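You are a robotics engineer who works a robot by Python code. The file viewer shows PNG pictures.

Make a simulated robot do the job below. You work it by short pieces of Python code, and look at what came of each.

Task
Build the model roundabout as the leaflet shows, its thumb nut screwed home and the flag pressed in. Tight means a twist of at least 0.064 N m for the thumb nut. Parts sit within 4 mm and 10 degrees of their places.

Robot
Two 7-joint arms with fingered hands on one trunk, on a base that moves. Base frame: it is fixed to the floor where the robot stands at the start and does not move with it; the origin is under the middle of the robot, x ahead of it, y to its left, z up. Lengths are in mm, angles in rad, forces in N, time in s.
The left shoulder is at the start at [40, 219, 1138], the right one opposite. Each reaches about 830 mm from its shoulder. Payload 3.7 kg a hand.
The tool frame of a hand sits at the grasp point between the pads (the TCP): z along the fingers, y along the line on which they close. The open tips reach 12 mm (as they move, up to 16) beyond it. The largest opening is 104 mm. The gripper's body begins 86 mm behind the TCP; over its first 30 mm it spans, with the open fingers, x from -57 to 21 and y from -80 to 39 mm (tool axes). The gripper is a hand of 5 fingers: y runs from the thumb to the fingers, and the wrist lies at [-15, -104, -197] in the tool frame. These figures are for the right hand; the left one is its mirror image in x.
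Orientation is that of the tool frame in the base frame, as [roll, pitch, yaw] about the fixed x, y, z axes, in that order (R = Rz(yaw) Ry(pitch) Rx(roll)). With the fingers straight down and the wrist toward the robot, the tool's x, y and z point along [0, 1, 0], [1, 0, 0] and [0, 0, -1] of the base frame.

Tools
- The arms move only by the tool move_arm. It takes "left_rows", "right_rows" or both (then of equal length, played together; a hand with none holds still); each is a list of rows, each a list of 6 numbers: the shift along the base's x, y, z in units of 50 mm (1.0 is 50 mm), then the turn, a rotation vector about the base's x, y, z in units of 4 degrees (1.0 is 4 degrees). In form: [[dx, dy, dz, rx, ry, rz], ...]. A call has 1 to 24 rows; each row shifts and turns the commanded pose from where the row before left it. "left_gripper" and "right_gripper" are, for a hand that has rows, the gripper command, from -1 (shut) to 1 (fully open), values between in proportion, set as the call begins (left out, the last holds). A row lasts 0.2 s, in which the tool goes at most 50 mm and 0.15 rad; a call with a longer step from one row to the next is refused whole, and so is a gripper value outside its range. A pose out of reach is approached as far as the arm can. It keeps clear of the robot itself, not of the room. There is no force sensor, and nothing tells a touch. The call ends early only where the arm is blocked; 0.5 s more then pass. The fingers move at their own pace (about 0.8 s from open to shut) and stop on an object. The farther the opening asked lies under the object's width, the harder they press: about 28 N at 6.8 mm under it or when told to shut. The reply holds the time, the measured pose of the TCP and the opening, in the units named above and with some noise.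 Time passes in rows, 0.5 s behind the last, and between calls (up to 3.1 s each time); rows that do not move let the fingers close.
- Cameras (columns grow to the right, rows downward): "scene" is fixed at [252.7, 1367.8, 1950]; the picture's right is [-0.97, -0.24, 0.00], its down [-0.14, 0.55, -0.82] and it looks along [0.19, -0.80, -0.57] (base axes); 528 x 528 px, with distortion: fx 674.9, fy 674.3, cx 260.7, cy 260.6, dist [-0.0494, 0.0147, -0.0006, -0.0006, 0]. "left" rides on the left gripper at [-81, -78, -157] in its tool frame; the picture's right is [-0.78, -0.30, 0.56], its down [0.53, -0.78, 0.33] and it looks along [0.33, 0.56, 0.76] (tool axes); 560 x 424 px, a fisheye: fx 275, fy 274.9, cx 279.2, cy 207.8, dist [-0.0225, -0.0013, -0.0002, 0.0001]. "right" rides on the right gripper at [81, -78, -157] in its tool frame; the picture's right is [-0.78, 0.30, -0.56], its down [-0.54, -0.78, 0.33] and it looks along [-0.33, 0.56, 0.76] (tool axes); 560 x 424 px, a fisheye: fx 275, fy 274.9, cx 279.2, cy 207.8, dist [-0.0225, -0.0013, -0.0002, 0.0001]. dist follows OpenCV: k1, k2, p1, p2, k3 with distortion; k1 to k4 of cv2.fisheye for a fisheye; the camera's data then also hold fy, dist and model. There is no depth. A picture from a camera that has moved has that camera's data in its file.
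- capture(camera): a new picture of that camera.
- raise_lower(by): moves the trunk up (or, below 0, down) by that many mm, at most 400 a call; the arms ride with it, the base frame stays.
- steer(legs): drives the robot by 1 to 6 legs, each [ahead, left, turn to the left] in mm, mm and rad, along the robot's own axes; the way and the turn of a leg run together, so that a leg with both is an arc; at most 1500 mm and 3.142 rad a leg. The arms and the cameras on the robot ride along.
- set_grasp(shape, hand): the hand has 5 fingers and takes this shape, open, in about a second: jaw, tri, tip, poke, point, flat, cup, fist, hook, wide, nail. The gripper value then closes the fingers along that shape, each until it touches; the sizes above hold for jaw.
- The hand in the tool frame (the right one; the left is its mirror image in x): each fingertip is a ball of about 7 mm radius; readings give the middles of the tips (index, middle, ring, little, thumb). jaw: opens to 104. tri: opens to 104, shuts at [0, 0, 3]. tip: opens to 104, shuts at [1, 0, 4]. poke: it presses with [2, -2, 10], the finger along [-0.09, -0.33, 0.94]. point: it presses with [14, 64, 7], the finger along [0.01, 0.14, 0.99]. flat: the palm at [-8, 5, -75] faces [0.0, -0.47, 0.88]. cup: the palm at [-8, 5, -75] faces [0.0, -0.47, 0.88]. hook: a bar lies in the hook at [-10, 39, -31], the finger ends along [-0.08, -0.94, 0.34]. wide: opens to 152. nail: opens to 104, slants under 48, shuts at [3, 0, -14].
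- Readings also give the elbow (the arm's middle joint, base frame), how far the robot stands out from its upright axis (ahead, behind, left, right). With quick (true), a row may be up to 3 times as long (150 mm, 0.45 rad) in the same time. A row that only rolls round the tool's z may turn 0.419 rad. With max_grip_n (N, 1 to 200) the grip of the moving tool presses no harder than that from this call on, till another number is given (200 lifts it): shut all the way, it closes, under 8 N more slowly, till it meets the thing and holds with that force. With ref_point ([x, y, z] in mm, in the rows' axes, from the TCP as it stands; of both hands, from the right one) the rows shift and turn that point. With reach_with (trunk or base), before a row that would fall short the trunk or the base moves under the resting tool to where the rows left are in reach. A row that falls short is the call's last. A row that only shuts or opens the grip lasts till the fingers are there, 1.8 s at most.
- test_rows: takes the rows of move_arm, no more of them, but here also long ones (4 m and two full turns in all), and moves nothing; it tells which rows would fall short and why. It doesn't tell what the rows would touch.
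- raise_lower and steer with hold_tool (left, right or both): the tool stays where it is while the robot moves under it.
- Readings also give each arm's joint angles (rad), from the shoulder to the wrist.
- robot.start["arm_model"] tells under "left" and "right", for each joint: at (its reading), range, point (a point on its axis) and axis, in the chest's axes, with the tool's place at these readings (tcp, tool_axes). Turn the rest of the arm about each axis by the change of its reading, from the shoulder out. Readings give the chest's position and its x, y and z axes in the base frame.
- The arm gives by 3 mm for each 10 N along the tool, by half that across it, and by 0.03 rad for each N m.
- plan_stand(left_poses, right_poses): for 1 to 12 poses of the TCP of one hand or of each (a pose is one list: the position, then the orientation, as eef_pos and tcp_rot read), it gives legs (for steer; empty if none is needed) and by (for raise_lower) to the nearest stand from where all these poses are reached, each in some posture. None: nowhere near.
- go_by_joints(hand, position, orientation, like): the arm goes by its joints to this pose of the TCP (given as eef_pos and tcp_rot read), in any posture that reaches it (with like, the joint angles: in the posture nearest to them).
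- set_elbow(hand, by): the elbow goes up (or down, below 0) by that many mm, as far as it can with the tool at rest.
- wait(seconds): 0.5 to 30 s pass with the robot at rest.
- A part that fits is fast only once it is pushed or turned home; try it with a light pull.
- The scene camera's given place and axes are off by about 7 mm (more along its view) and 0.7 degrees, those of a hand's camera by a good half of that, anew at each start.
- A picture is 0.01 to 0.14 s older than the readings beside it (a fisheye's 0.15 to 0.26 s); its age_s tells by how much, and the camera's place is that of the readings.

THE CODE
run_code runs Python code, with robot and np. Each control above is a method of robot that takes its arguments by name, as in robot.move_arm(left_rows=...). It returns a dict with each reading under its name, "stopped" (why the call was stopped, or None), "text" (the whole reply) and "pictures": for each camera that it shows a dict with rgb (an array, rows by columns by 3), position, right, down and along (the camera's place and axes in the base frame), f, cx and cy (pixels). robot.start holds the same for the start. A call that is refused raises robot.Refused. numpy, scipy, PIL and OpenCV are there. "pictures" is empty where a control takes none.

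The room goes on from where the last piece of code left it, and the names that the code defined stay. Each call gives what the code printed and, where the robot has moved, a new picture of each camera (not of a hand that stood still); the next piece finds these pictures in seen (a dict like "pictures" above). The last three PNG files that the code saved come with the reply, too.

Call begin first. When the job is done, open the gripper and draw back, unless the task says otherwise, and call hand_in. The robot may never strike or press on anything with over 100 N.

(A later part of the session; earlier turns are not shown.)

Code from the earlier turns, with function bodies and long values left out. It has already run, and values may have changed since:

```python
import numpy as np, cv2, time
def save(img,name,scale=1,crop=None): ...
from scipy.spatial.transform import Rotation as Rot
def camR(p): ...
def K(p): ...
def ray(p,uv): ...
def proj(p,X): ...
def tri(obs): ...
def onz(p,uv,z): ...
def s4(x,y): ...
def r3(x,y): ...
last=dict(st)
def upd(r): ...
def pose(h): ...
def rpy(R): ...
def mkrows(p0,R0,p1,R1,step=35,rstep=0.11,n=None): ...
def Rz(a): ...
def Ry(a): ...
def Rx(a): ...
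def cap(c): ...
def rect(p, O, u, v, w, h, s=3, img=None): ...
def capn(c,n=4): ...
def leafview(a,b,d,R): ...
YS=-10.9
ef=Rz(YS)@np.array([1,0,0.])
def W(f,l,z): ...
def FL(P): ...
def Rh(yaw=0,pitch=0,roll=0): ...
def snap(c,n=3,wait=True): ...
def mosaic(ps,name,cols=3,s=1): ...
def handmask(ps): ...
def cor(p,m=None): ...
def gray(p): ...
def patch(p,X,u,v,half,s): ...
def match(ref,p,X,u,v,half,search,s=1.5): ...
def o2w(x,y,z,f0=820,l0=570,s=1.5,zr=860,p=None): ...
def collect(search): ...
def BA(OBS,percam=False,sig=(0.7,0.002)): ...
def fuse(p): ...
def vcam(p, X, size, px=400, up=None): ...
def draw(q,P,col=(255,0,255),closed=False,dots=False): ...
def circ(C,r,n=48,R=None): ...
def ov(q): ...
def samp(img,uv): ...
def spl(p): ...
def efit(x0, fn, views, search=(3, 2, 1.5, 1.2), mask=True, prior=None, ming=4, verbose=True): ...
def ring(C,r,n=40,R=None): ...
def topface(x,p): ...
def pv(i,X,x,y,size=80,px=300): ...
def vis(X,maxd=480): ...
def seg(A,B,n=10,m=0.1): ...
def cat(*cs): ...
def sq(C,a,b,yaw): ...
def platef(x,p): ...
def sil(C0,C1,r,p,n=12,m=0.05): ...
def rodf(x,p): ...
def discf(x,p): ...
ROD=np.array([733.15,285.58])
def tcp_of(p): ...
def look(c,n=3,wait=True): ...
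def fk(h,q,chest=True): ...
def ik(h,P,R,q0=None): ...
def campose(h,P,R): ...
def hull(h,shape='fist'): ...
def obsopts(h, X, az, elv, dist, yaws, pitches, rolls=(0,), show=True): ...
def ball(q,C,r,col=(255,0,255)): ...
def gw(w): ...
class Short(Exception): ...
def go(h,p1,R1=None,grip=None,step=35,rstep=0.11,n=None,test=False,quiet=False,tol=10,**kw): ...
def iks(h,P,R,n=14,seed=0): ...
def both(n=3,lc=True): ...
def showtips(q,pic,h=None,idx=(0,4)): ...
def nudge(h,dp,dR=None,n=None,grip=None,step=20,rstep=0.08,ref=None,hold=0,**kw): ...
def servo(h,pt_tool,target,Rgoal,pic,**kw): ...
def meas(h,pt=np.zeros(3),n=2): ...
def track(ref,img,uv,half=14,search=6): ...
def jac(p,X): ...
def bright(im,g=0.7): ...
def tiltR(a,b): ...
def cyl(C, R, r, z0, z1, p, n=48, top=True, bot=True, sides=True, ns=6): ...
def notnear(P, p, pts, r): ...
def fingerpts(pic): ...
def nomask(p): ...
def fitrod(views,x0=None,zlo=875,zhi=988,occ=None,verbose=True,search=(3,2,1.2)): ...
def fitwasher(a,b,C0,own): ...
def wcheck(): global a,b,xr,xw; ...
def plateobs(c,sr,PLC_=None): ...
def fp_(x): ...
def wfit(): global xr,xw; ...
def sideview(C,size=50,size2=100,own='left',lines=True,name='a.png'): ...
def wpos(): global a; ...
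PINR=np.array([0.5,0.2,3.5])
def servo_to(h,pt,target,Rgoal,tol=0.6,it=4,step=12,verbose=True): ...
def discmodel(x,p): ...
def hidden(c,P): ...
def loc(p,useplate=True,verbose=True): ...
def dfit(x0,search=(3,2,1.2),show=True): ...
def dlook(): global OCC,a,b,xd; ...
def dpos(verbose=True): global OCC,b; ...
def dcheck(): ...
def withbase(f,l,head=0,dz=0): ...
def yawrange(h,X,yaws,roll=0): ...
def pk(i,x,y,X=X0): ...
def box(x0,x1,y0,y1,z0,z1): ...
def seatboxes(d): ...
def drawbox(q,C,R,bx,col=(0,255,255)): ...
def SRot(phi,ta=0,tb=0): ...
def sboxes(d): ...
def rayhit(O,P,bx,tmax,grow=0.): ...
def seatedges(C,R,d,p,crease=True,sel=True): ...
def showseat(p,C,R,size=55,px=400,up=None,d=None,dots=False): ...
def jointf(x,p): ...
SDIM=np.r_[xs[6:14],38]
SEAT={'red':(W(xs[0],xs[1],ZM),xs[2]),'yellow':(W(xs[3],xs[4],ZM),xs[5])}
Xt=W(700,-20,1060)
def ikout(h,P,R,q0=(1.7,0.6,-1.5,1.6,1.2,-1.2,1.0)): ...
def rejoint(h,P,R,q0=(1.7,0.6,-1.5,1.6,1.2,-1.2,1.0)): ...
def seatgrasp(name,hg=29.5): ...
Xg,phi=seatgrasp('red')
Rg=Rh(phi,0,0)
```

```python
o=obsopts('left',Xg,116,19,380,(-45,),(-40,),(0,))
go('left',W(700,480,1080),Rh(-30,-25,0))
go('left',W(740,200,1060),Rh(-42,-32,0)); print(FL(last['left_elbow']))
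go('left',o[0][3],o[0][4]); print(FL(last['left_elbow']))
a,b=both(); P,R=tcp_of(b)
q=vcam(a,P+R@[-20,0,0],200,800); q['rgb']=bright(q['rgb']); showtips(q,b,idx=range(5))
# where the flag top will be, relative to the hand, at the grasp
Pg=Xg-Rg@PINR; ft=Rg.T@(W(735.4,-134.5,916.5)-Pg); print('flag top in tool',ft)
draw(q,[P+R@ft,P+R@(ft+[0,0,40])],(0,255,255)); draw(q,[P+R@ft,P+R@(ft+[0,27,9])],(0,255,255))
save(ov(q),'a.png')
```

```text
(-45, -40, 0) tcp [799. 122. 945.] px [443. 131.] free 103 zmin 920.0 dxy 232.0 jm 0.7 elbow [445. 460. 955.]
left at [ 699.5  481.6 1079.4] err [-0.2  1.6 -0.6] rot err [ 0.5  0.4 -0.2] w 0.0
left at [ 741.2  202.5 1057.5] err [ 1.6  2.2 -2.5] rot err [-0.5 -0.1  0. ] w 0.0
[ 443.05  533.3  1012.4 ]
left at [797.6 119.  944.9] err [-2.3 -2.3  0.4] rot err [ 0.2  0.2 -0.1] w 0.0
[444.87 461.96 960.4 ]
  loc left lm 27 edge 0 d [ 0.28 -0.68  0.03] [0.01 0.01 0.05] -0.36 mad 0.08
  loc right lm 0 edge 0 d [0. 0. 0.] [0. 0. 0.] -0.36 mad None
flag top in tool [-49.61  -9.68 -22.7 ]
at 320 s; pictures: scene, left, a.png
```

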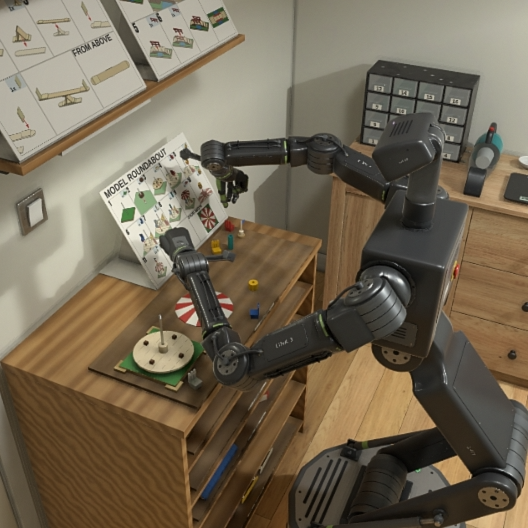

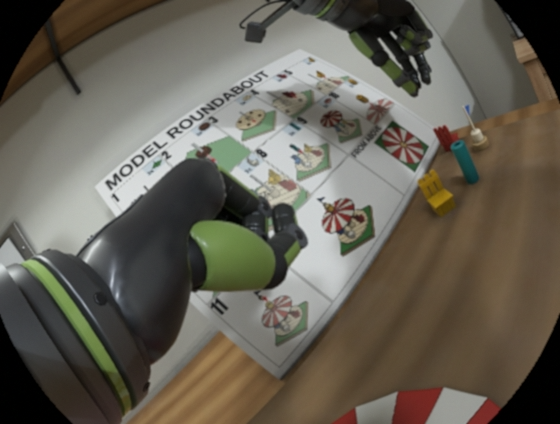

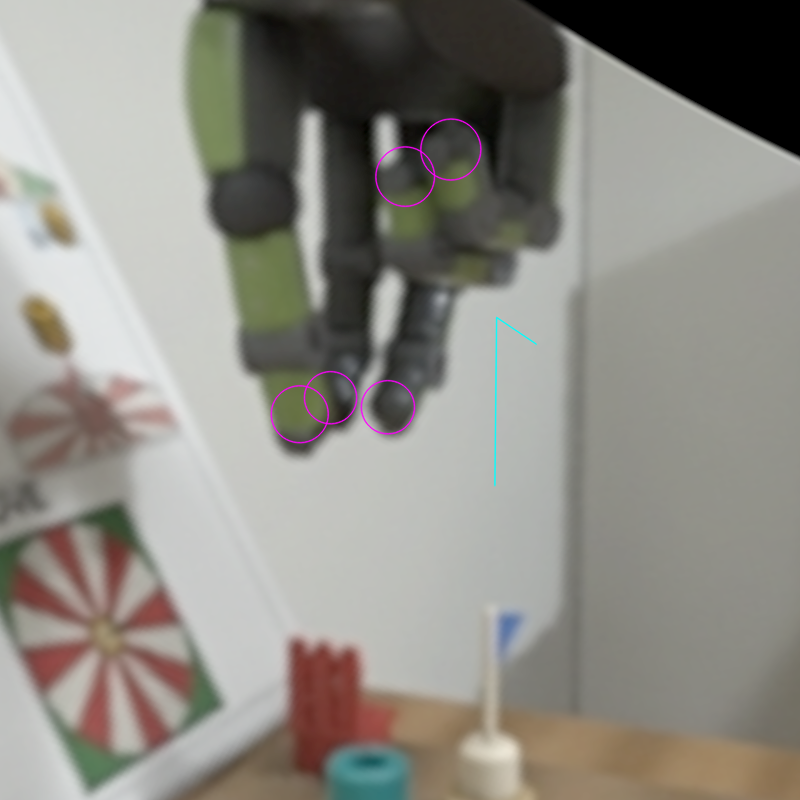

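```python
def fitseat(views,C,phi,free=(1,1,0,1,0,0),occ=None,search=(3,2,1.2,1.0),tilt=(0,0),verbose=True,excl=None):
    def f(x,p):
        P,T,s=seatedges(x[:3],SRot(x[3],x[4],x[5]),SDIM,p)
        if occ is not None: s=s&notnear(P,p,occ,8.5)
        if excl is not None: s=s&~excl(P,p)
        return P,T,s
    pr=np.where(np.array(free)>0,[5,5,5,10,6,6],0.002)
    return efit(np.r_[C,phi,tilt],f,views,search=search,prior=pr,verbose=verbose)
PT3=np.array([0.0,-0.3,3.3])
def handpts(pic):
    h=pic['name']; P,R=tcp_of(pic); t=np.array(last[h+'_fingertips']); sx=1 if h=='right' else -1; o=[]
    for i,dr in ((0,[0,.55,-.83]),(1,[0,.55,-.83]),(4,[0,-.55,-.83])):
        if t[i][2]<-20: continue
        for s in (0,6,12,18): o.append(P+R@(t[i]+s*np.array(dr)))
    o+= [P+R@np.array([4*sx,t[4][1]-13-k*2.,-13-k*7.]) for k in range(5)]
    return o
def seatlook(h,name,show=True,other=True):
    global a,b
    p=loc(look(h),verbose=False); C,phi=SEAT[name]
    x=fitseat([nomask(p)],C,phi,occ=handpts(p)); P,R=tcp_of(p)
    Xg=x[:3]+SRot(x[3])@[-8.6,0,28.5]; e=Xg-(P+R@PT3)
    print('seat',FL(x[:3]-C),x[3]-phi,'grasp err tool',R.T@e)
    if show:
        qs=[showseat(p,x[:3],SRot(x[3]),80,500,dots=True,up=R[:,1])]; showtips(qs[0],p,idx=(0,1,4))
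        if other:
            o=loc(look('left' if h=='right' else 'right',3,False),verbose=False); qs.append(showseat(o,C,SRot(phi),110,500)); showtips(qs[1],p,idx=(0,1,4))
        mosaic([ov(q) for q in qs],'a.png',2)
    return e,R,x
b=loc(look('right')); servo('right',PT3,Xg+[0,0,28],Rg,b,step=12)
e,R,x=seatlook('right','red')
```

```text
loc right lm 0 edge 0 d [0. 0. 0.] [0. 0. 0.] -0.36 mad None
  move [  0.54   1.65 -42.14] [0.27 0.06 0.17]
  n [38] mad 0.126
seat [ 0.84 -1.05 -0.  ] -2.4681846832702234 grasp err tool [ 1.4   2.25 31.38]
at 322 s; pictures: scene, right, a.png
```

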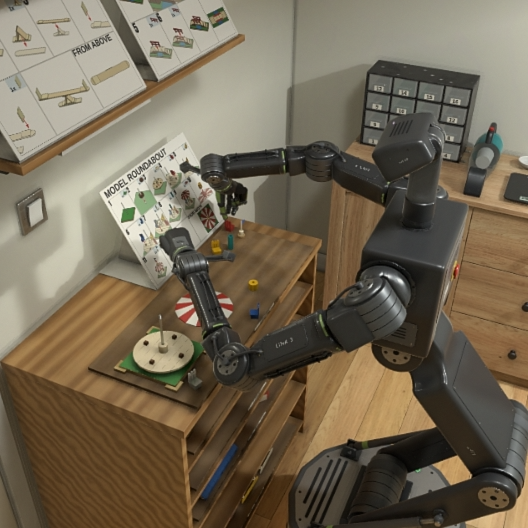

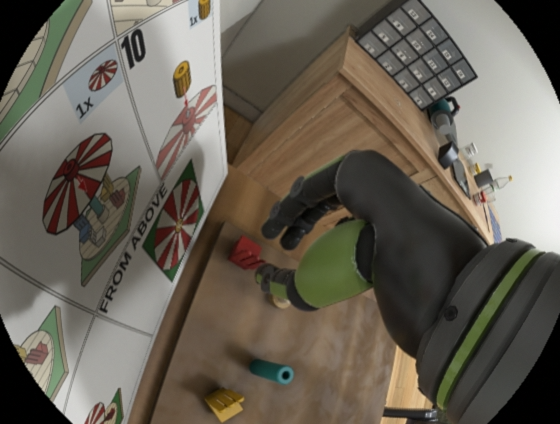

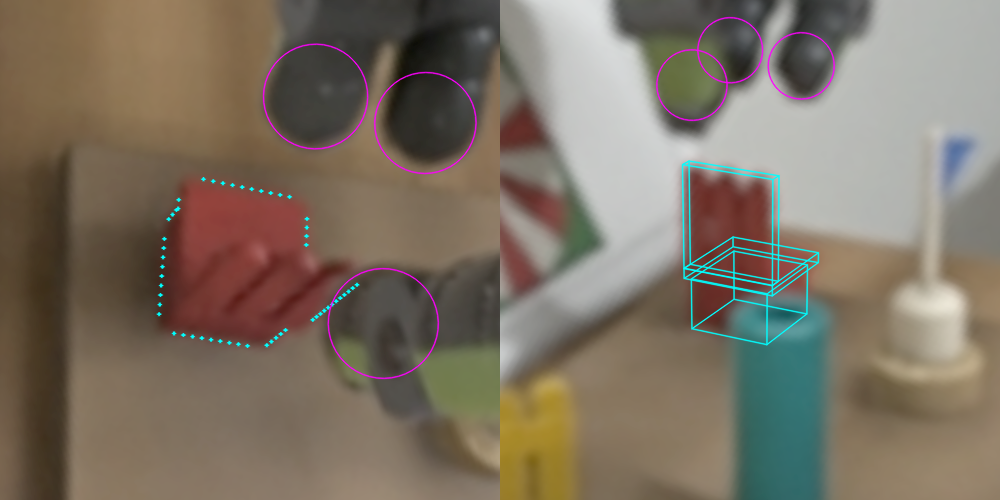

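```python
nudge('right',R@[1.0,1.7,18],step=6)
e,R,x=seatlook('right','red',show=False)
nudge('right',e-R@[0.4,0.5,0.7],step=5)
e,R,x=seatlook('right','red')
```

```text
n [32] mad 0.102
seat [ 0.7  -0.53  0.  ] -2.1938640608304354 grasp err tool [ 0.34  1.28 14.6 ]
  n [29] mad 0.131
seat [-0.28 -0.81  0.  ] -0.44211322209633863 grasp err tool [-0.93 -0.51 -1.63]
at 326 s; pictures: scene, right, a.png
```

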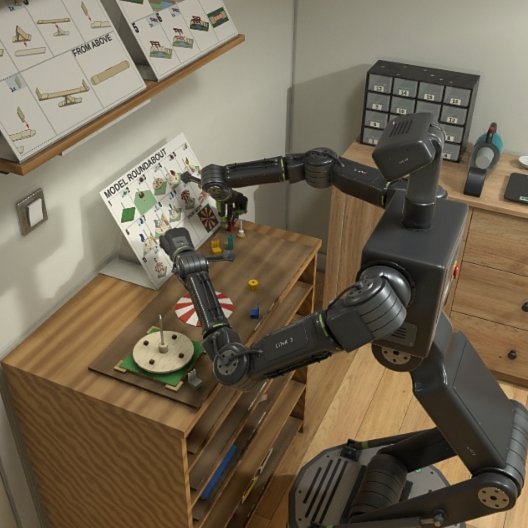

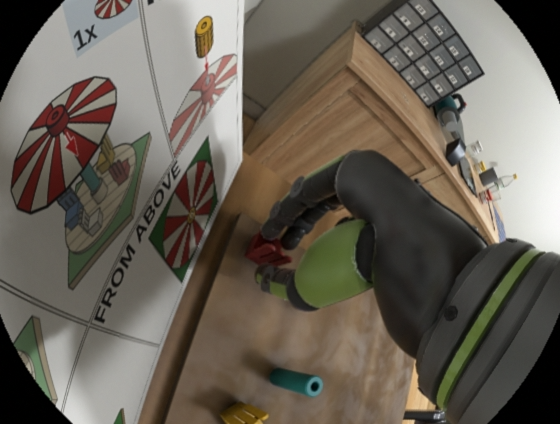

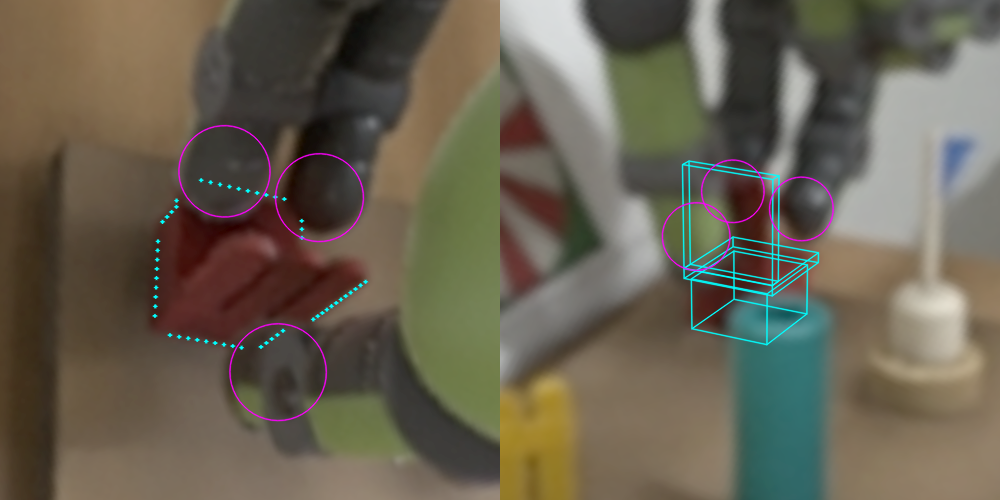

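```python
nudge('right',R@[-0.6,-0.2,-1.6],n=1)
nudge('right',[0,0,0],n=2,grip=gw(9))
nudge('right',[0,0,0],n=1,grip=-1,max_grip_n=12)
a,b=both(); print(last['right_grip_width'],last['right_fingertips'])
C,phi=SEAT['red']
qs=[showseat(b,C,SRot(phi),80,450,dots=True,up=R[:,1]),showseat(a,C,SRot(phi),110,450,dots=True)]
nudge('right',[0,0,12],n=3)
a,b=both(); print(last['right_grip_width'])
C2=C+[0,0,12]
qs+=[showseat(b,C2,SRot(phi),80,450,dots=True,up=R[:,1]),showseat(a,C2,SRot(phi),110,450,dots=True)]
mosaic([ov(q) for q in qs],'a.png',2)
```

```text
loc left lm 28 edge 0 d [ 0.24 -0.68  0.1 ] [0.01 0.01 0.05] -0.36 mad 0.08
  loc right lm 0 edge 0 d [0. 0. 0.] [0. 0. 0.] -0.36 mad None
6.9 [[8.1, 7.9, 2.7], [-10.0, 8.8, 3.1], [-25.0, -3.9, -65.5], [-36.8, -4.7, -71.0], [0.1, -6.2, 1.1]]
  loc left lm 27 edge 0 d [ 0.02 -0.45  0.01] [0.01 0.01 0.05] -0.36 mad 0.06
  loc right lm 0 edge 0 d [0. 0. 0.] [0. 0. 0.] -0.36 mad None
6.8
at 330 s; pictures: scene, right, a.png
```

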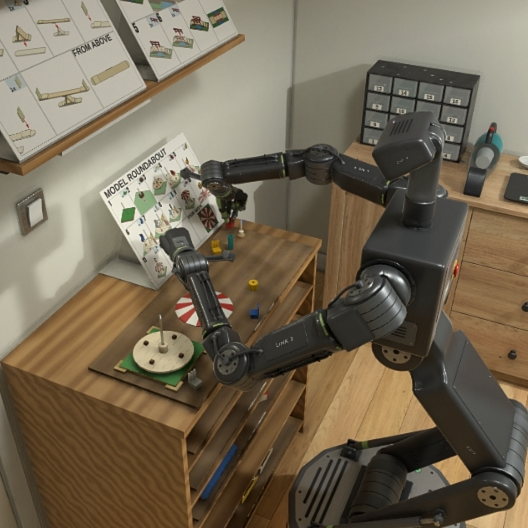

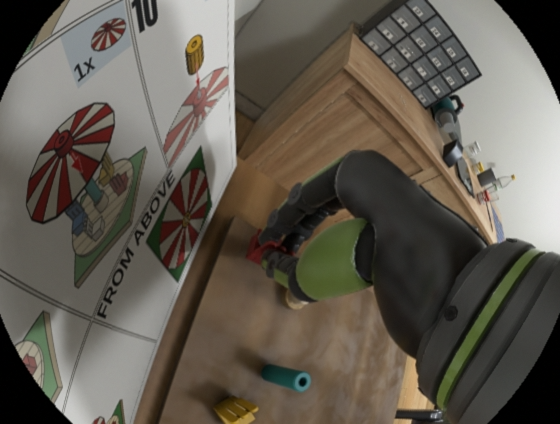

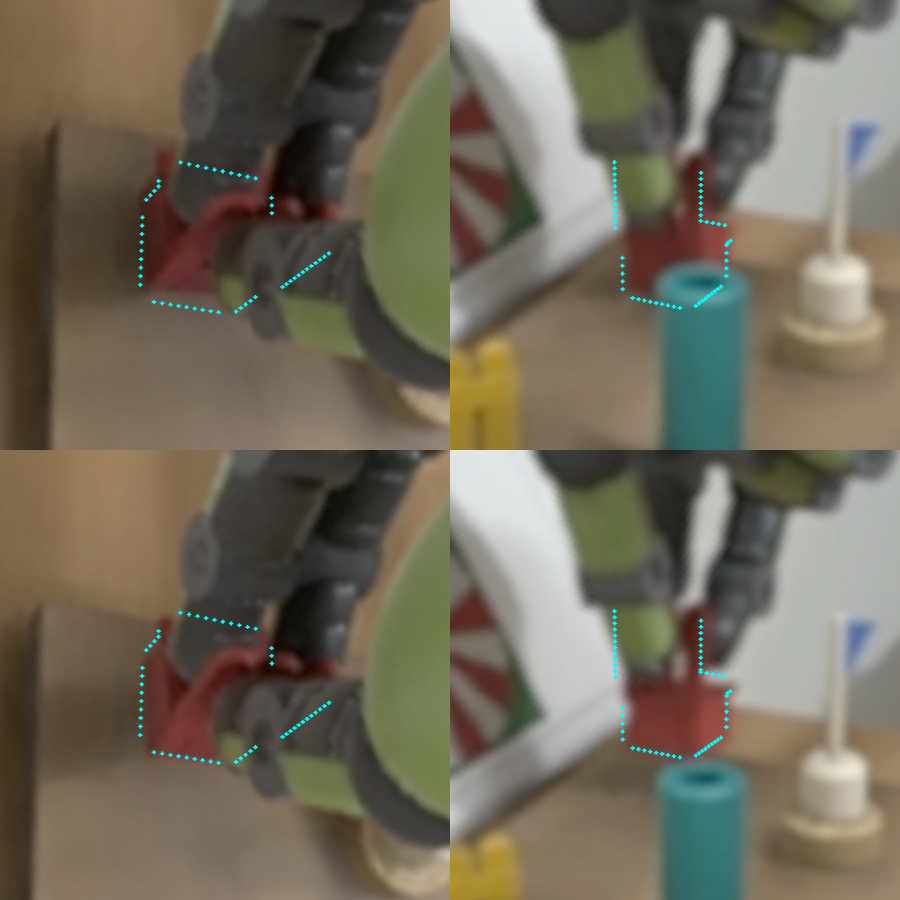

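```python
bs0=b
nudge('right',[0,0,80],n=5)
go('right',W(720,-140,1070),Rh(-45,0,0),step=25)
go('right',W(660,-100,1080),Rh(-10,0,0),step=25)
go('left',W(740,200,1060),Rh(-42,-32,0))
go('left',W(650,420,1090),Rh(-20,-20,0))
print(last['right_joint angles'],last['left_joint angles'],FL(last['left_elbow']),FL(last['right_elbow']))
upd(robot.steer(legs=[[5,215,0]])); print(FL(last['chest position']),last['robot x, y, heading'],last['right_grip_width'])
```

```text
right at [ 721.3 -141.  1069. ] err [ 1.1 -1.2 -1. ] rot err [ 0.3 -0.1 -0.2] w 3.3
right at [ 659.6 -100.2 1079.6] err [-0.4 -0.1 -0.4] rot err [-0.1 -0.3  0.2] w 3.3
left at [ 741.8  200.8 1059.3] err [ 1.9  0.4 -0.7] rot err [-0.1 -0.1 -0. ] w 0.0
left at [ 651.6  419.4 1090.9] err [ 1.4 -0.9  0.9] rot err [ 0.2  0.1 -0.3] w 0.0
[1.984, 1.012, -1.614, 1.941, 1.304, -1.482, 1.101] [0.997, 1.126, -0.476, 2.096, 1.206, -1.272, 0.424] [ 325.75  656.44 1073.9 ] [ 374.73 -318.18 1212.3 ]
[ 164.38  365.88 1138.2 ] [229.6, 328.1, -0.179] 4.2
at 342 s; pictures: scene, right, left
```

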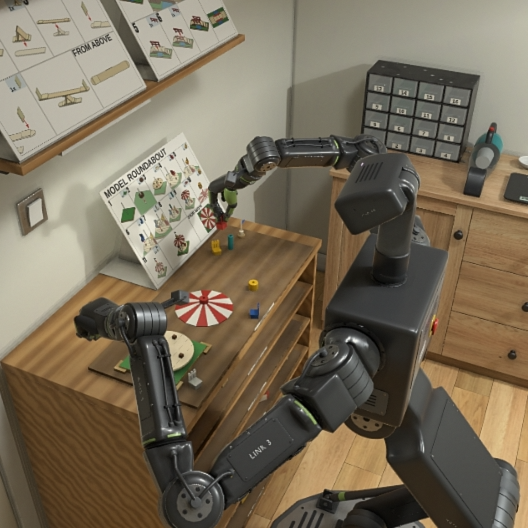

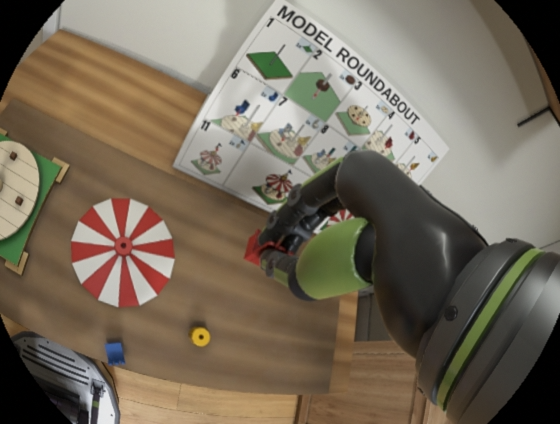

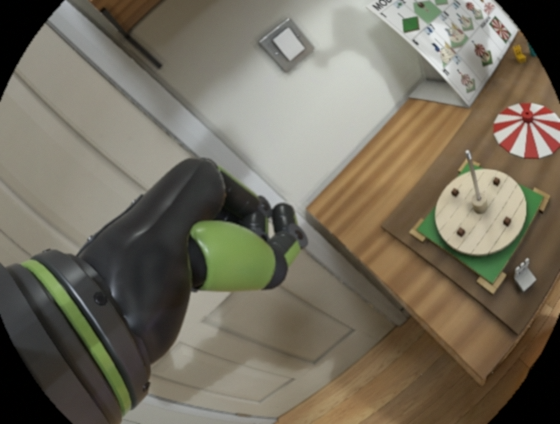

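```python
XI=W(640,400,1110)
o=obsopts('left',XI,105,-15,160,(-50,),(-62,),(0,))
go('left',W(720,600,1100),Rh(-40,-50,0))
go('left',o[0][3],o[0][4]); print(last['left_joint angles'],FL(last['left_elbow']))
INS=[]
for y in (0,45):
    Ry_=Rh(y,0,0)
    go('right',XI+[0,0,30],Ry_,step=25)
    a,b=both(); INS.append((a,b))
ST0=np.array([0,8.6,31.8]); SR0=Rh(0).T@SRot(0)
def seatworld(pic,T,Rs):
    P,R=tcp_of(pic); return P+R@T,R@Rs
ims=[]
for a,b in INS:
    C,Rs=seatworld(b,ST0,SR0); ims+=[ov(showseat(a,C,Rs,60,500,dots=True))]
ims+=[ov(showseat(b,C,Rs,60,500,dots=True))]
mosaic(ims,'a.png',3)
```

```text
(-50, -62, 0) tcp [ 776.  469. 1064.] px [427.  58.] free 56 zmin 1024.0 dxy 115.0 jm 0.91 elbow [ 406.  820. 1078.]
left at [ 720.7  598.2 1100.5] err [ 0.3 -1.9  0.5] rot err [ 0.2  0.1 -0.1] w 0.0
left at [ 774.5  471.5 1063.5] err [-0.5  3.1 -0.7] rot err [-0.1 -0.1  0. ] w 0.0
[0.691, 0.529, -0.372, 1.616, 1.775, -0.571, -0.867] [389.24 739.24 937.  ]
right at [ 640.5  401.8 1138.1] err [ 0.8  1.6 -1.9] rot err [0.1 0.1 0.1] w 4.0
  loc left lm 13 edge 6 d [-0.6  -0.88 -0.47] [ 0.03  0.02 -0.04] -0.33 mad 0.05
  loc right lm 7 edge 68 d [ 0.31 -0.76 -0.54] [-0.02 -0.01 -0.02] -0.48 mad 0.1
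right at [ 640.7  399.9 1141.3] err [ 0.7 -0.3  1.3] rot err [ 0.4 -0.1 -0.1] w 3.3
  loc left lm 13 edge 6 d [-0.82 -1.04 -0.48] [ 0.02  0.02 -0.05] -0.34 mad 0.04
  loc right lm 32 edge 69 d [ 0.95  0.37 -1.19] [ 0.04 -0.02  0.02] -0.41 mad 0.06
at 352 s; pictures: scene, right, left, a.png
```

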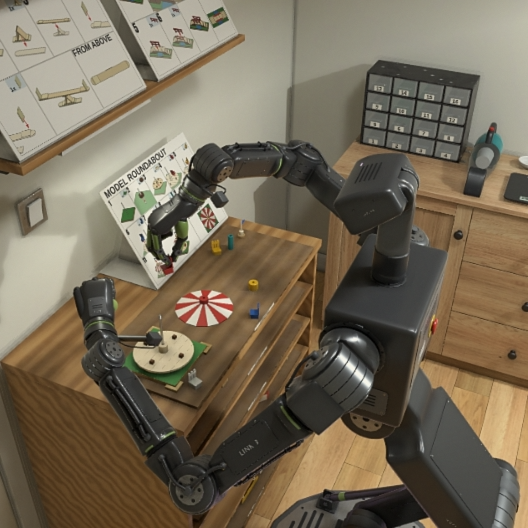

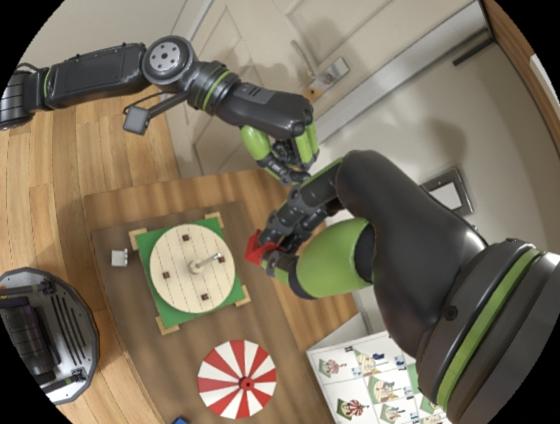

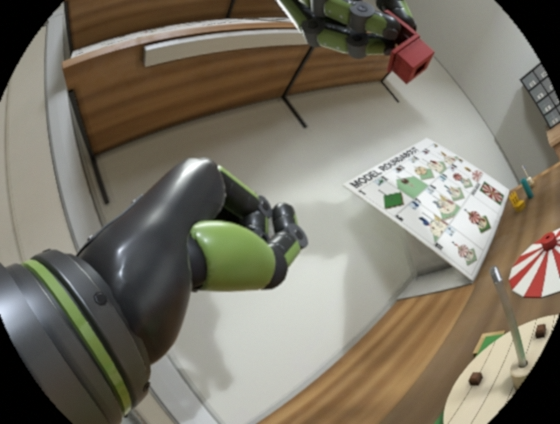

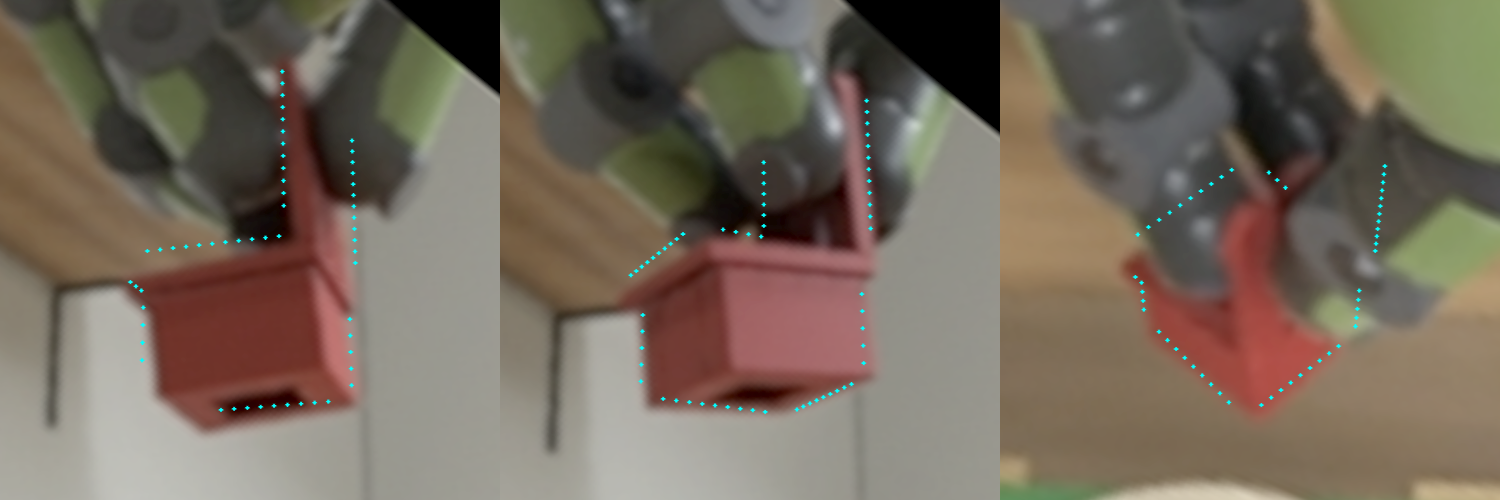

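```python
def inhand(pairs,T0,Rs0,search=(5,3,2,1.2,1.0),dims=False,show=True):
    # pairs: (other pic, own pic); own pic's last one is used as a view too
    views=[dict(nomask(o),k=i) for i,(o,w) in enumerate(pairs)]+[dict(nomask(pairs[-1][1]),k=-1)]
    poses=[tcp_of(w) for o,w in pairs]; hp=[handpts(w) for o,w in pairs]; n=len(pairs)
    def world(x,k):
        P,R=poses[k]; off=x[6+3*k:9+3*k] if k>=0 else 0
        return P+R@x[:3]+off,R@Rs0@Rot.from_rotvec(np.radians(x[3:6])).as_matrix()
    def f(x,p):
        k=p['k']; C,Rs=world(x,k); d=np.r_[x[-9:-1],38]; hh=x[-1]
        P,T,s=seatedges(C,Rs,d,p)
        Pl=(P-C)@Rs
        if k<0: s=s&notnear(P,p,hp[k],8.0)&(Pl[:,2]<14.5)
        else: s=s&((Pl[:,2]<14.5)|notnear(P,p,hp[k],8.0))
        below=(p['position']-C)@Rs[:,2]<-15
        c=C+sq([0,0,0],hh,hh,0)@Rs.T; cs=[(P,T,s)]
        for i in range(4):
            P,T=seg(c[i],c[(i+1)%4],5,.2); cs.append((P,T,np.full(5,below and np.cross(T[0],Rs[:,2])@(p['position']-P[0])>0)))
        return cat(*cs)
    x0=np.r_[T0,0,0,0,np.zeros(3*n),SDIM[:8],4.7]
    x=efit(x0,f,views,search=search,prior=[5]*3+[8]*3+[0.25]*(3*n)+[0.3 if dims else 0.002]*8+[.5])
    print('T',x[:3],'rot',x[3:6],'off',x[6:6+3*n],'dims',x[-9:])
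    if show:
        ims=[]
        for p in views:
            C,Rs=world(x,p['k']); q=vcam(p,C+Rs@[0,0,15],50,500); q['rgb']=bright(q['rgb']); P,T,s=f(x,p); draw(q,P[s],(0,255,255),dots=True); ims.append(ov(q))
        mosaic(ims,'a.png',3)
    return x[:3],Rs0@Rot.from_rotvec(np.radians(x[3:6])).as_matrix(),x
ST,SRs,x=inhand(INS,ST0+[0,-1.5,1.3],SR0@Ry(5),dims=True)
print(np.degrees(Rot.from_matrix(SR0.T@SRs).as_rotvec()))
```

```text
n [45, 49, 22] mad 0.085
T [-0.45  7.47 32.34] rot [-1.76  1.93  2.55] off [-0.34 -0.06 -1.17 -0.23  0.01 -0.02] dims [  9.81   9.6   10.28  11.03  11.92  14.58 -10.04   2.2    4.47]
[-1.65  6.93  2.63]
at 352 s; pictures: a.png
```

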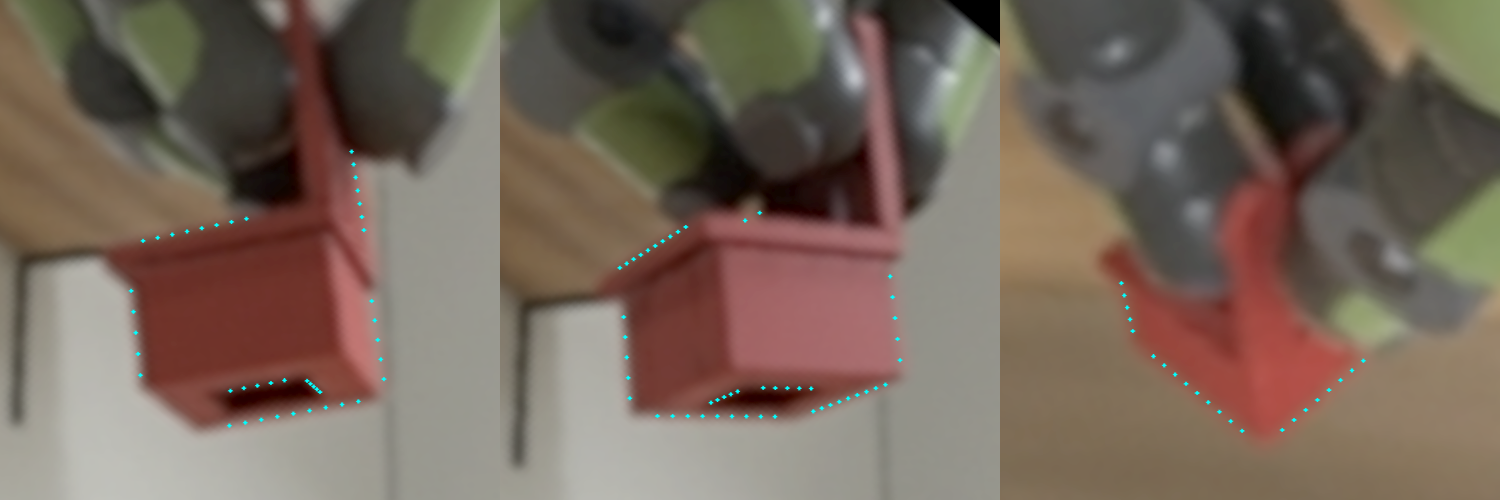

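```python
SDIM=np.array([9.7,9.6,10.6,11.8,11.9,14.4,-10.1,2.6,38])
ZD=888.3
def pegpos(k,th=0,c=None): 
    c=np.r_[ROD,ZD] if c is None else c
    return c+Rz(YS+th+90*k-90)@[47,0,0]
Xp=pegpos(0)
o=obsopts('left',Xp+[0,0,8],158,16,200,(10,20,30),(-45,-55,-65),(0,))
```

```text
at 352 s; pictures: none, as the robot has not moved
```

```python
o=obsopts('left',Xp+[0,0,8],158,16,200,(-15,-5,5),(-45,-55,-65),(0,-15))
print()
o=obsopts('left',Xp+[0,0,8],135,16,210,(-35,-25,-15),(-45,-55,-65),(0,))
```

```text
(-15, -45, 0) tcp [669. 481. 896.] px [404. 165.] free 114 zmin 868.0 dxy 78.0 jm 0.34 elbow [215. 602. 821.]
(-15, -45, -15) tcp [669. 436. 885.] px [352. 200.] free 50 zmin 846.0 dxy 39.0 jm 0.45 elbow [226. 615. 823.]
(-15, -55, 0) tcp [676. 479. 926.] px [430. 207.] free 122 zmin 890.0 dxy 78.0 jm 0.36 elbow [207. 588. 821.]
(-15, -55, -15) tcp [678. 434. 917.] px [373. 243.] free 57 zmin 872.0 dxy 39.0 jm 0.47 elbow [225. 609. 823.]
(-15, -65, 0) tcp [678. 479. 956.] px [454. 248.] free 101 zmin 904.0 dxy 79.0 jm 0.38 elbow [293. 784. 908.]
(-15, -65, -15) tcp [681. 433. 949.] px [393. 286.] free 94 zmin 893.0 dxy 39.0 jm 0.49 elbow [308. 779. 910.]
(-5, -45, 0) tcp [660. 512. 896.] px [442. 142.] free 108 zmin 868.0 dxy 111.0 jm 0.29 elbow [196. 592. 821.]
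(-5, -45, -15) tcp [668. 468. 885.] px [394. 183.] free 98 zmin 846.0 dxy 72.0 jm 0.39 elbow [205. 596. 821.]
(-5, -55, 0) tcp [667. 511. 926.] px [468. 182.] free 89 zmin 890.0 dxy 111.0 jm 0.31 elbow [187. 573. 821.]
(-5, -55, -15) tcp [676. 467. 917.] px [415. 225.] free 101 zmin 872.0 dxy 72.0 jm 0.41 elbow [203. 586. 821.]
(-5, -65, 0) tcp [669. 511. 956.] px [493. 223.] free 65 zmin 904.0 dxy 111.0 jm 0.33 elbow [262. 763. 882.]
(-5, -65, -15) tcp [680. 467. 949.] px [435. 266.] free 117 zmin 893.0 dxy 72.0 jm 0.43 elbow [285. 773. 896.]
(5, -45, 0) tcp [646. 541. 896.] px [480. 120.] free 65 zmin 868.0 dxy 143.0 jm 0.24 elbow [180. 590. 822.]
(5, -45, -15) tcp [661. 499. 885.] px [436. 167.] free 117 zmin 846.0 dxy 103.0 jm 0.34 elbow [186. 583. 821.]
(5, -55, 0) tcp [653. 541. 926.] px [506. 159.] free 51 zmin 890.0 dxy 142.0 jm 0.26 elbow [254. 759. 878.]
(5, -55, -15) tcp [670. 500. 917.] px [456. 207.] free 99 zmin 872.0 dxy 103.0 jm 0.35 elbow [284. 785. 905.]
(5, -65, -15) tcp [673. 500. 949.] px [476. 246.] free 80 zmin 893.0 dxy 103.0 jm 0.37 elbow [255. 753. 874.]

(-35, -45, 0) tcp [706. 487. 899.] px [415. 158.] free 128 zmin 871.0 dxy 91.0 jm 0.59 elbow [280. 698. 852.]
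(-35, -55, 0) tcp [712. 483. 929.] px [441. 199.] free 114 zmin 893.0 dxy 91.0 jm 0.61 elbow [276. 699. 851.]
(-35, -65, 0) tcp [714. 482. 959.] px [466. 241.] free 91 zmin 907.0 dxy 91.0 jm 0.62 elbow [280. 733. 868.]
(-25, -45, 0) tcp [708. 520. 899.] px [453. 135.] free 95 zmin 871.0 dxy 124.0 jm 0.52 elbow [260. 661. 836.]
(-25, -55, 0) tcp [715. 517. 929.] px [479. 175.] free 77 zmin 893.0 dxy 124.0 jm 0.54 elbow [256. 656. 833.]
(-25, -65, 0) tcp [716. 516. 959.] px [504. 216.] free 53 zmin 907.0 dxy 124.0 jm 0.56 elbow [298. 814. 940.]
(-15, -45, 0) tcp [705. 552. 899.] px [492. 114.] free 53 zmin 871.0 dxy 156.0 jm 0.46 elbow [243. 633. 827.]
at 352 s; pictures: none, as the robot has not moved
```

```python
o=obsopts('left',Xp+[0,0,8],145,20,205,(-18,),(-58,),(0,))
go('right',W(650,330,1080),Rh(10,0,0),step=25)
go('left',W(700,560,1030),Rh(-25,-58,0))
go('left',o[0][3],o[0][4],step=20); print(FL(last['left_elbow']))
OCC=[(np.r_[ROD,ZD],73)]
a,b=both()
PEG=np.array([4.1,8.3,1.3])
def pegedges(C,R,p,pg):
    hw,hh,ch=pg; O=R.T@(p['position']-C); cs=[]
    lo=sq([0,0,0],hw,hw,0); mid=lo+[0,0,hh-ch]; top=sq([0,0,hh],hw-ch,hw-ch,0)
    nrm=[np.cross(lo[(i+1)%4]-lo[i],[0,0,1.]) for i in range(4)]; nrm=[n/np.linalg.norm(n) for n in nrm]
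    v=O/np.linalg.norm(O); fs=[n@v>0 for n in nrm]; fc=[(n+[0,0,1])@v>0 for n in nrm]
    for i in range(4):
        j=(i+1)%4
        P,T=seg(lo[i],lo[j],4,.22); cs.append((P,T,np.full(4,nrm[i]@v>0.15)))
        P,T=seg(mid[i],mid[j],4,.22); cs.append((P,T,np.full(4,(not fs[i]) and fc[i])))
        P,T=seg(top[i],top[j],3,.25); cs.append((P,T,np.full(3,not fc[i])))
        P,T=seg(lo[j],mid[j],3,.25); cs.append((P,T,np.full(3,fs[i]!=fs[j] and abs(v[2])<0.85)))
    P,T,s=cat(*cs); return C+P@R.T,T@R.T,s
def fitdisc(views,x0,pegs=(0,1,2,3),excl=None,dims=False,verbose=True,rim=True,search=(3,2,1.2,1.0)):
    # x: centre top xyz, theta, tilt a,b, peg radius, peg dims(3), disc r, thickness
    def f(x,p):
        R=tiltR(x[4],x[5])@Rz(YS+x[3]); cs=[]
        for k in pegs:
            Rk=R@Rz(90*k-90); cs.append(pegedges(x[:3]+Rk@[x[6],0,0],Rk,p,x[7:10]))
        P,T,E=ring(x[:3],x[10],72,R); v=p['position']-x[:3]; D=np.hypot(v[0],v[1]); fr=E@v-x[10]
        cs+=[(P,T,(fr<-0.15*D-5)&rim),(P-x[11]*R[:,2],T,(fr>15)&rim)]
        P,T,s=cat(*cs); s=s&notnear(P,p,[np.r_[ROD,z] for z in range(893,910,4)],11.5)&notnear(P,p,[np.r_[ROD,z] for z in range(910,995,4)],4.5)
        if excl is not None: s=s&~excl(P,p)
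        return P,T,s
    x=efit(x0,f,views,search=search,prior=[2,2,2,5,1,1]+[0.5 if dims else 0.002]*6,verbose=verbose)
    return x,f
DX=np.r_[ROD,ZD,0,0,0,47,PEG,69.6,5]
DX,f=fitdisc([a,b],DX,dims=True); print(FL(DX[:3]-np.r_[ROD,0]),DX[3:])
qs=[vcam(a,DX[:3],130,700),vcam(b,DX[:3],160,700,up=ef)]
for q,p in zip(qs,(a,b)):
    P,T,s=f(DX,p); draw(q,P[s],(0,255,255),dots=True)
mosaic([ov(q) for q in qs],'a.png',2)
```

```text
(-18, -58, 0) tcp [699. 507. 950.] px [484. 213.] free 73 zmin 912.0 dxy 111.0 jm 0.41 elbow [236. 612. 824.]
right at [ 648.7  329.3 1080.3] err [-1.4 -0.4  0.3] rot err [-0.3 -0.   0.1] w 3.4
left at [ 701.4  556.9 1029.6] err [ 0.7 -3.3 -0.4] rot err [-0.2  0.3  0.4] w 0.0
left at [699.3 508.  951.2] err [0.2 0.6 1.3] rot err [ 0.2 -0.2  0. ] w 0.0
[237.26 665.37 833.4 ]
  loc left lm 19 edge 33 d [ 1.7  -1.71 -0.36] [0.02 0.02 0.03] -0.39 mad 0.05
  loc right lm 13 edge 71 d [ 0.71 -1.57 -1.21] [-0.04 -0.02 -0.05] -0.42 mad 0.1
  n [129, 116] mad 0.103
[ -0.32   0.11 888.05] [-1.35  0.03  0.04 47.59  4.18  8.74  1.34 69.53  4.83]
at 357 s; pictures: scene, right, left, a.png
```

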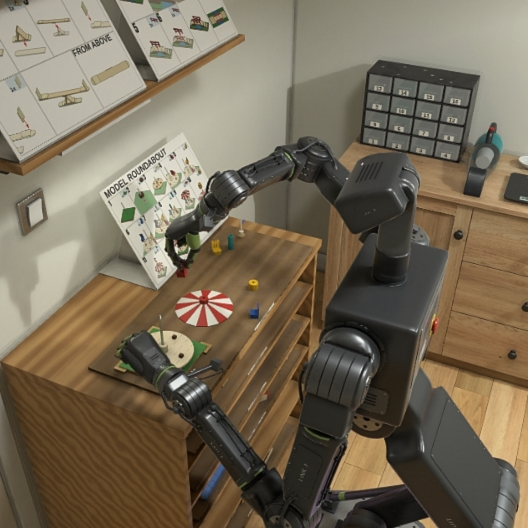

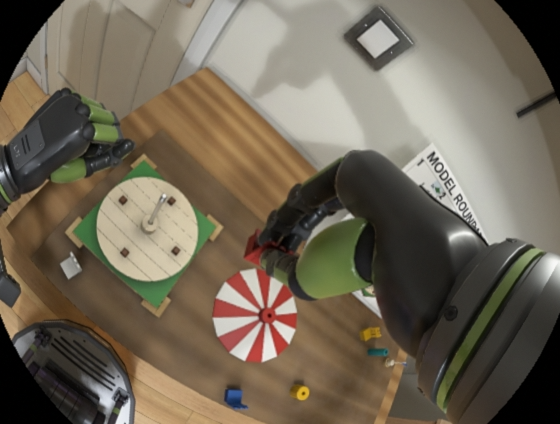

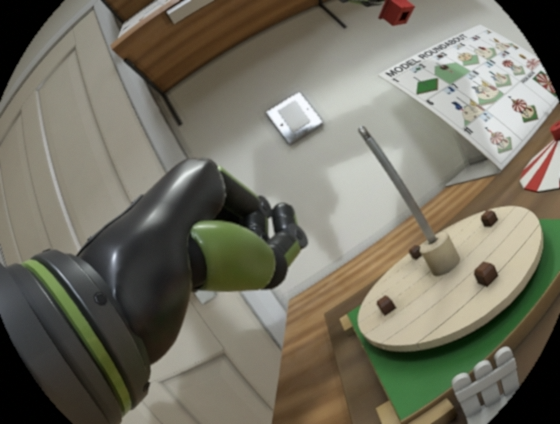

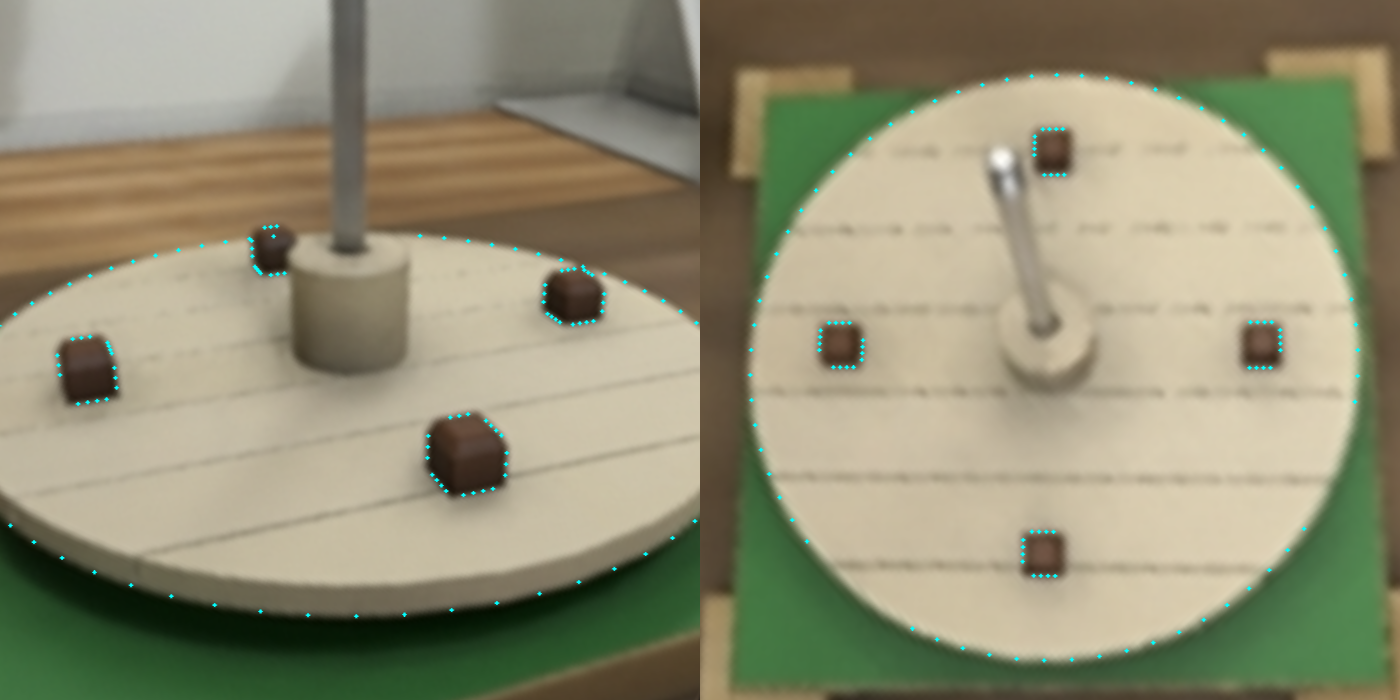

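```python
def pegframe(k,DX):
    R=tiltR(DX[4],DX[5])@Rz(YS+DX[3]); Rk=R@Rz(90*k-90); return DX[:3]+Rk@[DX[6],0,0],Rk@Rz(90)
def seatgoal(k,dz,out=0):
    C,Rs=pegframe(k,DX); Rhd=Rs@SRs.T; return C+[0,0,dz]-out*Rs[:,1],Rhd
Cg,Rhd=seatgoal(0,130,15)
go('right',Cg-Rhd@ST,Rhd,step=25)
Cg,Rhd=seatgoal(0,50,8)
go('right',Cg-Rhd@ST,Rhd,step=15)
b=loc(look('right')); Cg,Rhd=seatgoal(0,17); servo('right',ST,Cg,Rhd,b,step=8)
def seatcheck(h,k,show=True,mounted=()):
    # fit disc and held seat in both pictures; print the seat's error in the peg's frame
    global a,b,DX,XS
    a,b=both(); own,oth=(b,a) if h=='right' else (a,b)
    C,Rs=seatworld(own,ST,SRs); hp=handpts(own); P_,R_=tcp_of(own)
    others=[pegframe(j,DX) for j in mounted]
    def exs(P,p,lst):
        s=np.zeros(len(P),bool)
        for Cc,Rc in lst:
            O=Rc.T@(p['position']-Cc)
            for bx in sboxes(SDIM): s|=rayhit(O,(P-Cc)@Rc,bx,1.0,1.5)
        return s
    def ex(P,p): return exs(P,p,[(C,Rs)]+others)|~notnear(P,p,hp,10)
    DX,f=fitdisc([a,b],DX,pegs=[j for j in range(4) if j not in mounted],excl=ex,verbose=False,search=(2,1.2,1.0))
    def fs(x,p):
        Rr_=Rs@Rot.from_rotvec(np.radians(x[3:6])).as_matrix(); P,T,s=seatedges(x[:3],Rr_,SDIM,p); Pl=(P-x[:3])@Rr_
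        s=s&notnear(P,p,hp,8.0)&((Pl[:,2]<14.5)|(p['name']!=h))&~exs(P,p,others)&notnear(P,p,[np.r_[ROD,z] for z in range(893,995,4)],4.5)
        return P,T,s
    XS=efit(np.r_[C,0,0,0],fs,[nomask(a),nomask(b)],search=(2,1.2,1.0),prior=[1]*3+[1.5]*3,verbose=False)
    Rf=Rs@Rot.from_rotvec(np.radians(XS[3:6])).as_matrix(); Cp,Rp=pegframe(k,DX)
    e=Rp.T@(XS[:3]-Cp); er=np.degrees(Rot.from_matrix(Rp.T@Rf).as_rotvec())
    print('disc',FL(DX[:3]-np.r_[ROD,0]),DX[3:6],'\nseat-peg (fwd,in,up)',e,'rot',er,'| by hand',Rp.T@(C-Cp),np.degrees(Rot.from_matrix(Rp.T@Rs).as_rotvec()))
    if show:
        qs=[vcam(oth,Cp+[0,0,14],60,600),vcam(own,Cp+[0,0,14],70,600)]
        for q,p in zip(qs,(oth,own)):
            q['rgb']=bright(q['rgb']); P,T,s=f(DX,p); draw(q,P[s],(255,255,0),dots=True); P,T,s=fs(XS,p); draw(q,P[s],(0,255,255),dots=True)
        mosaic([ov(q) for q in qs],'a.png',2)
    return e,er,Rp
e,er,Rp=seatcheck('right',0)
```

```text
right at [ 651.8  354.8 1047.5] err [-1.4 -1.7 -1.7] rot err [0.2 0.  0.3] w 4.1
right at [655.5 362.7 970. ] err [ 2.3 -1.6  0.8] rot err [ 0.1  0.4 -0.1] w 4.1
  loc right lm 22 edge 62 d [ 0.3  -1.31 -0.84] [-0.08 -0.05 -0.03] -0.55 mad 0.05
  move [ -1.84  10.9  -33.32] [-0.03 -0.37  0.13]
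  loc left lm 8 edge 17 d [ 1.58 -2.17 -0.06] [0.01 0.01 0.01] -0.39 mad 0.06
  loc right lm 23 edge 53 d [ 0.3  -1.15 -1.05] [-0.06 -0.06 -0.02] -0.62 mad 0.06
disc [ -0.25   0.01 887.84] [-1.27  0.02 -0.13] 
seat-peg (fwd,in,up) [-2.99  2.8  18.42] rot [2.77 2.75 0.75] | by hand [-2.69  2.34 18.71] [ 0.11  0.18 -0.2 ]
at 362 s; pictures: scene, right, a.png
```

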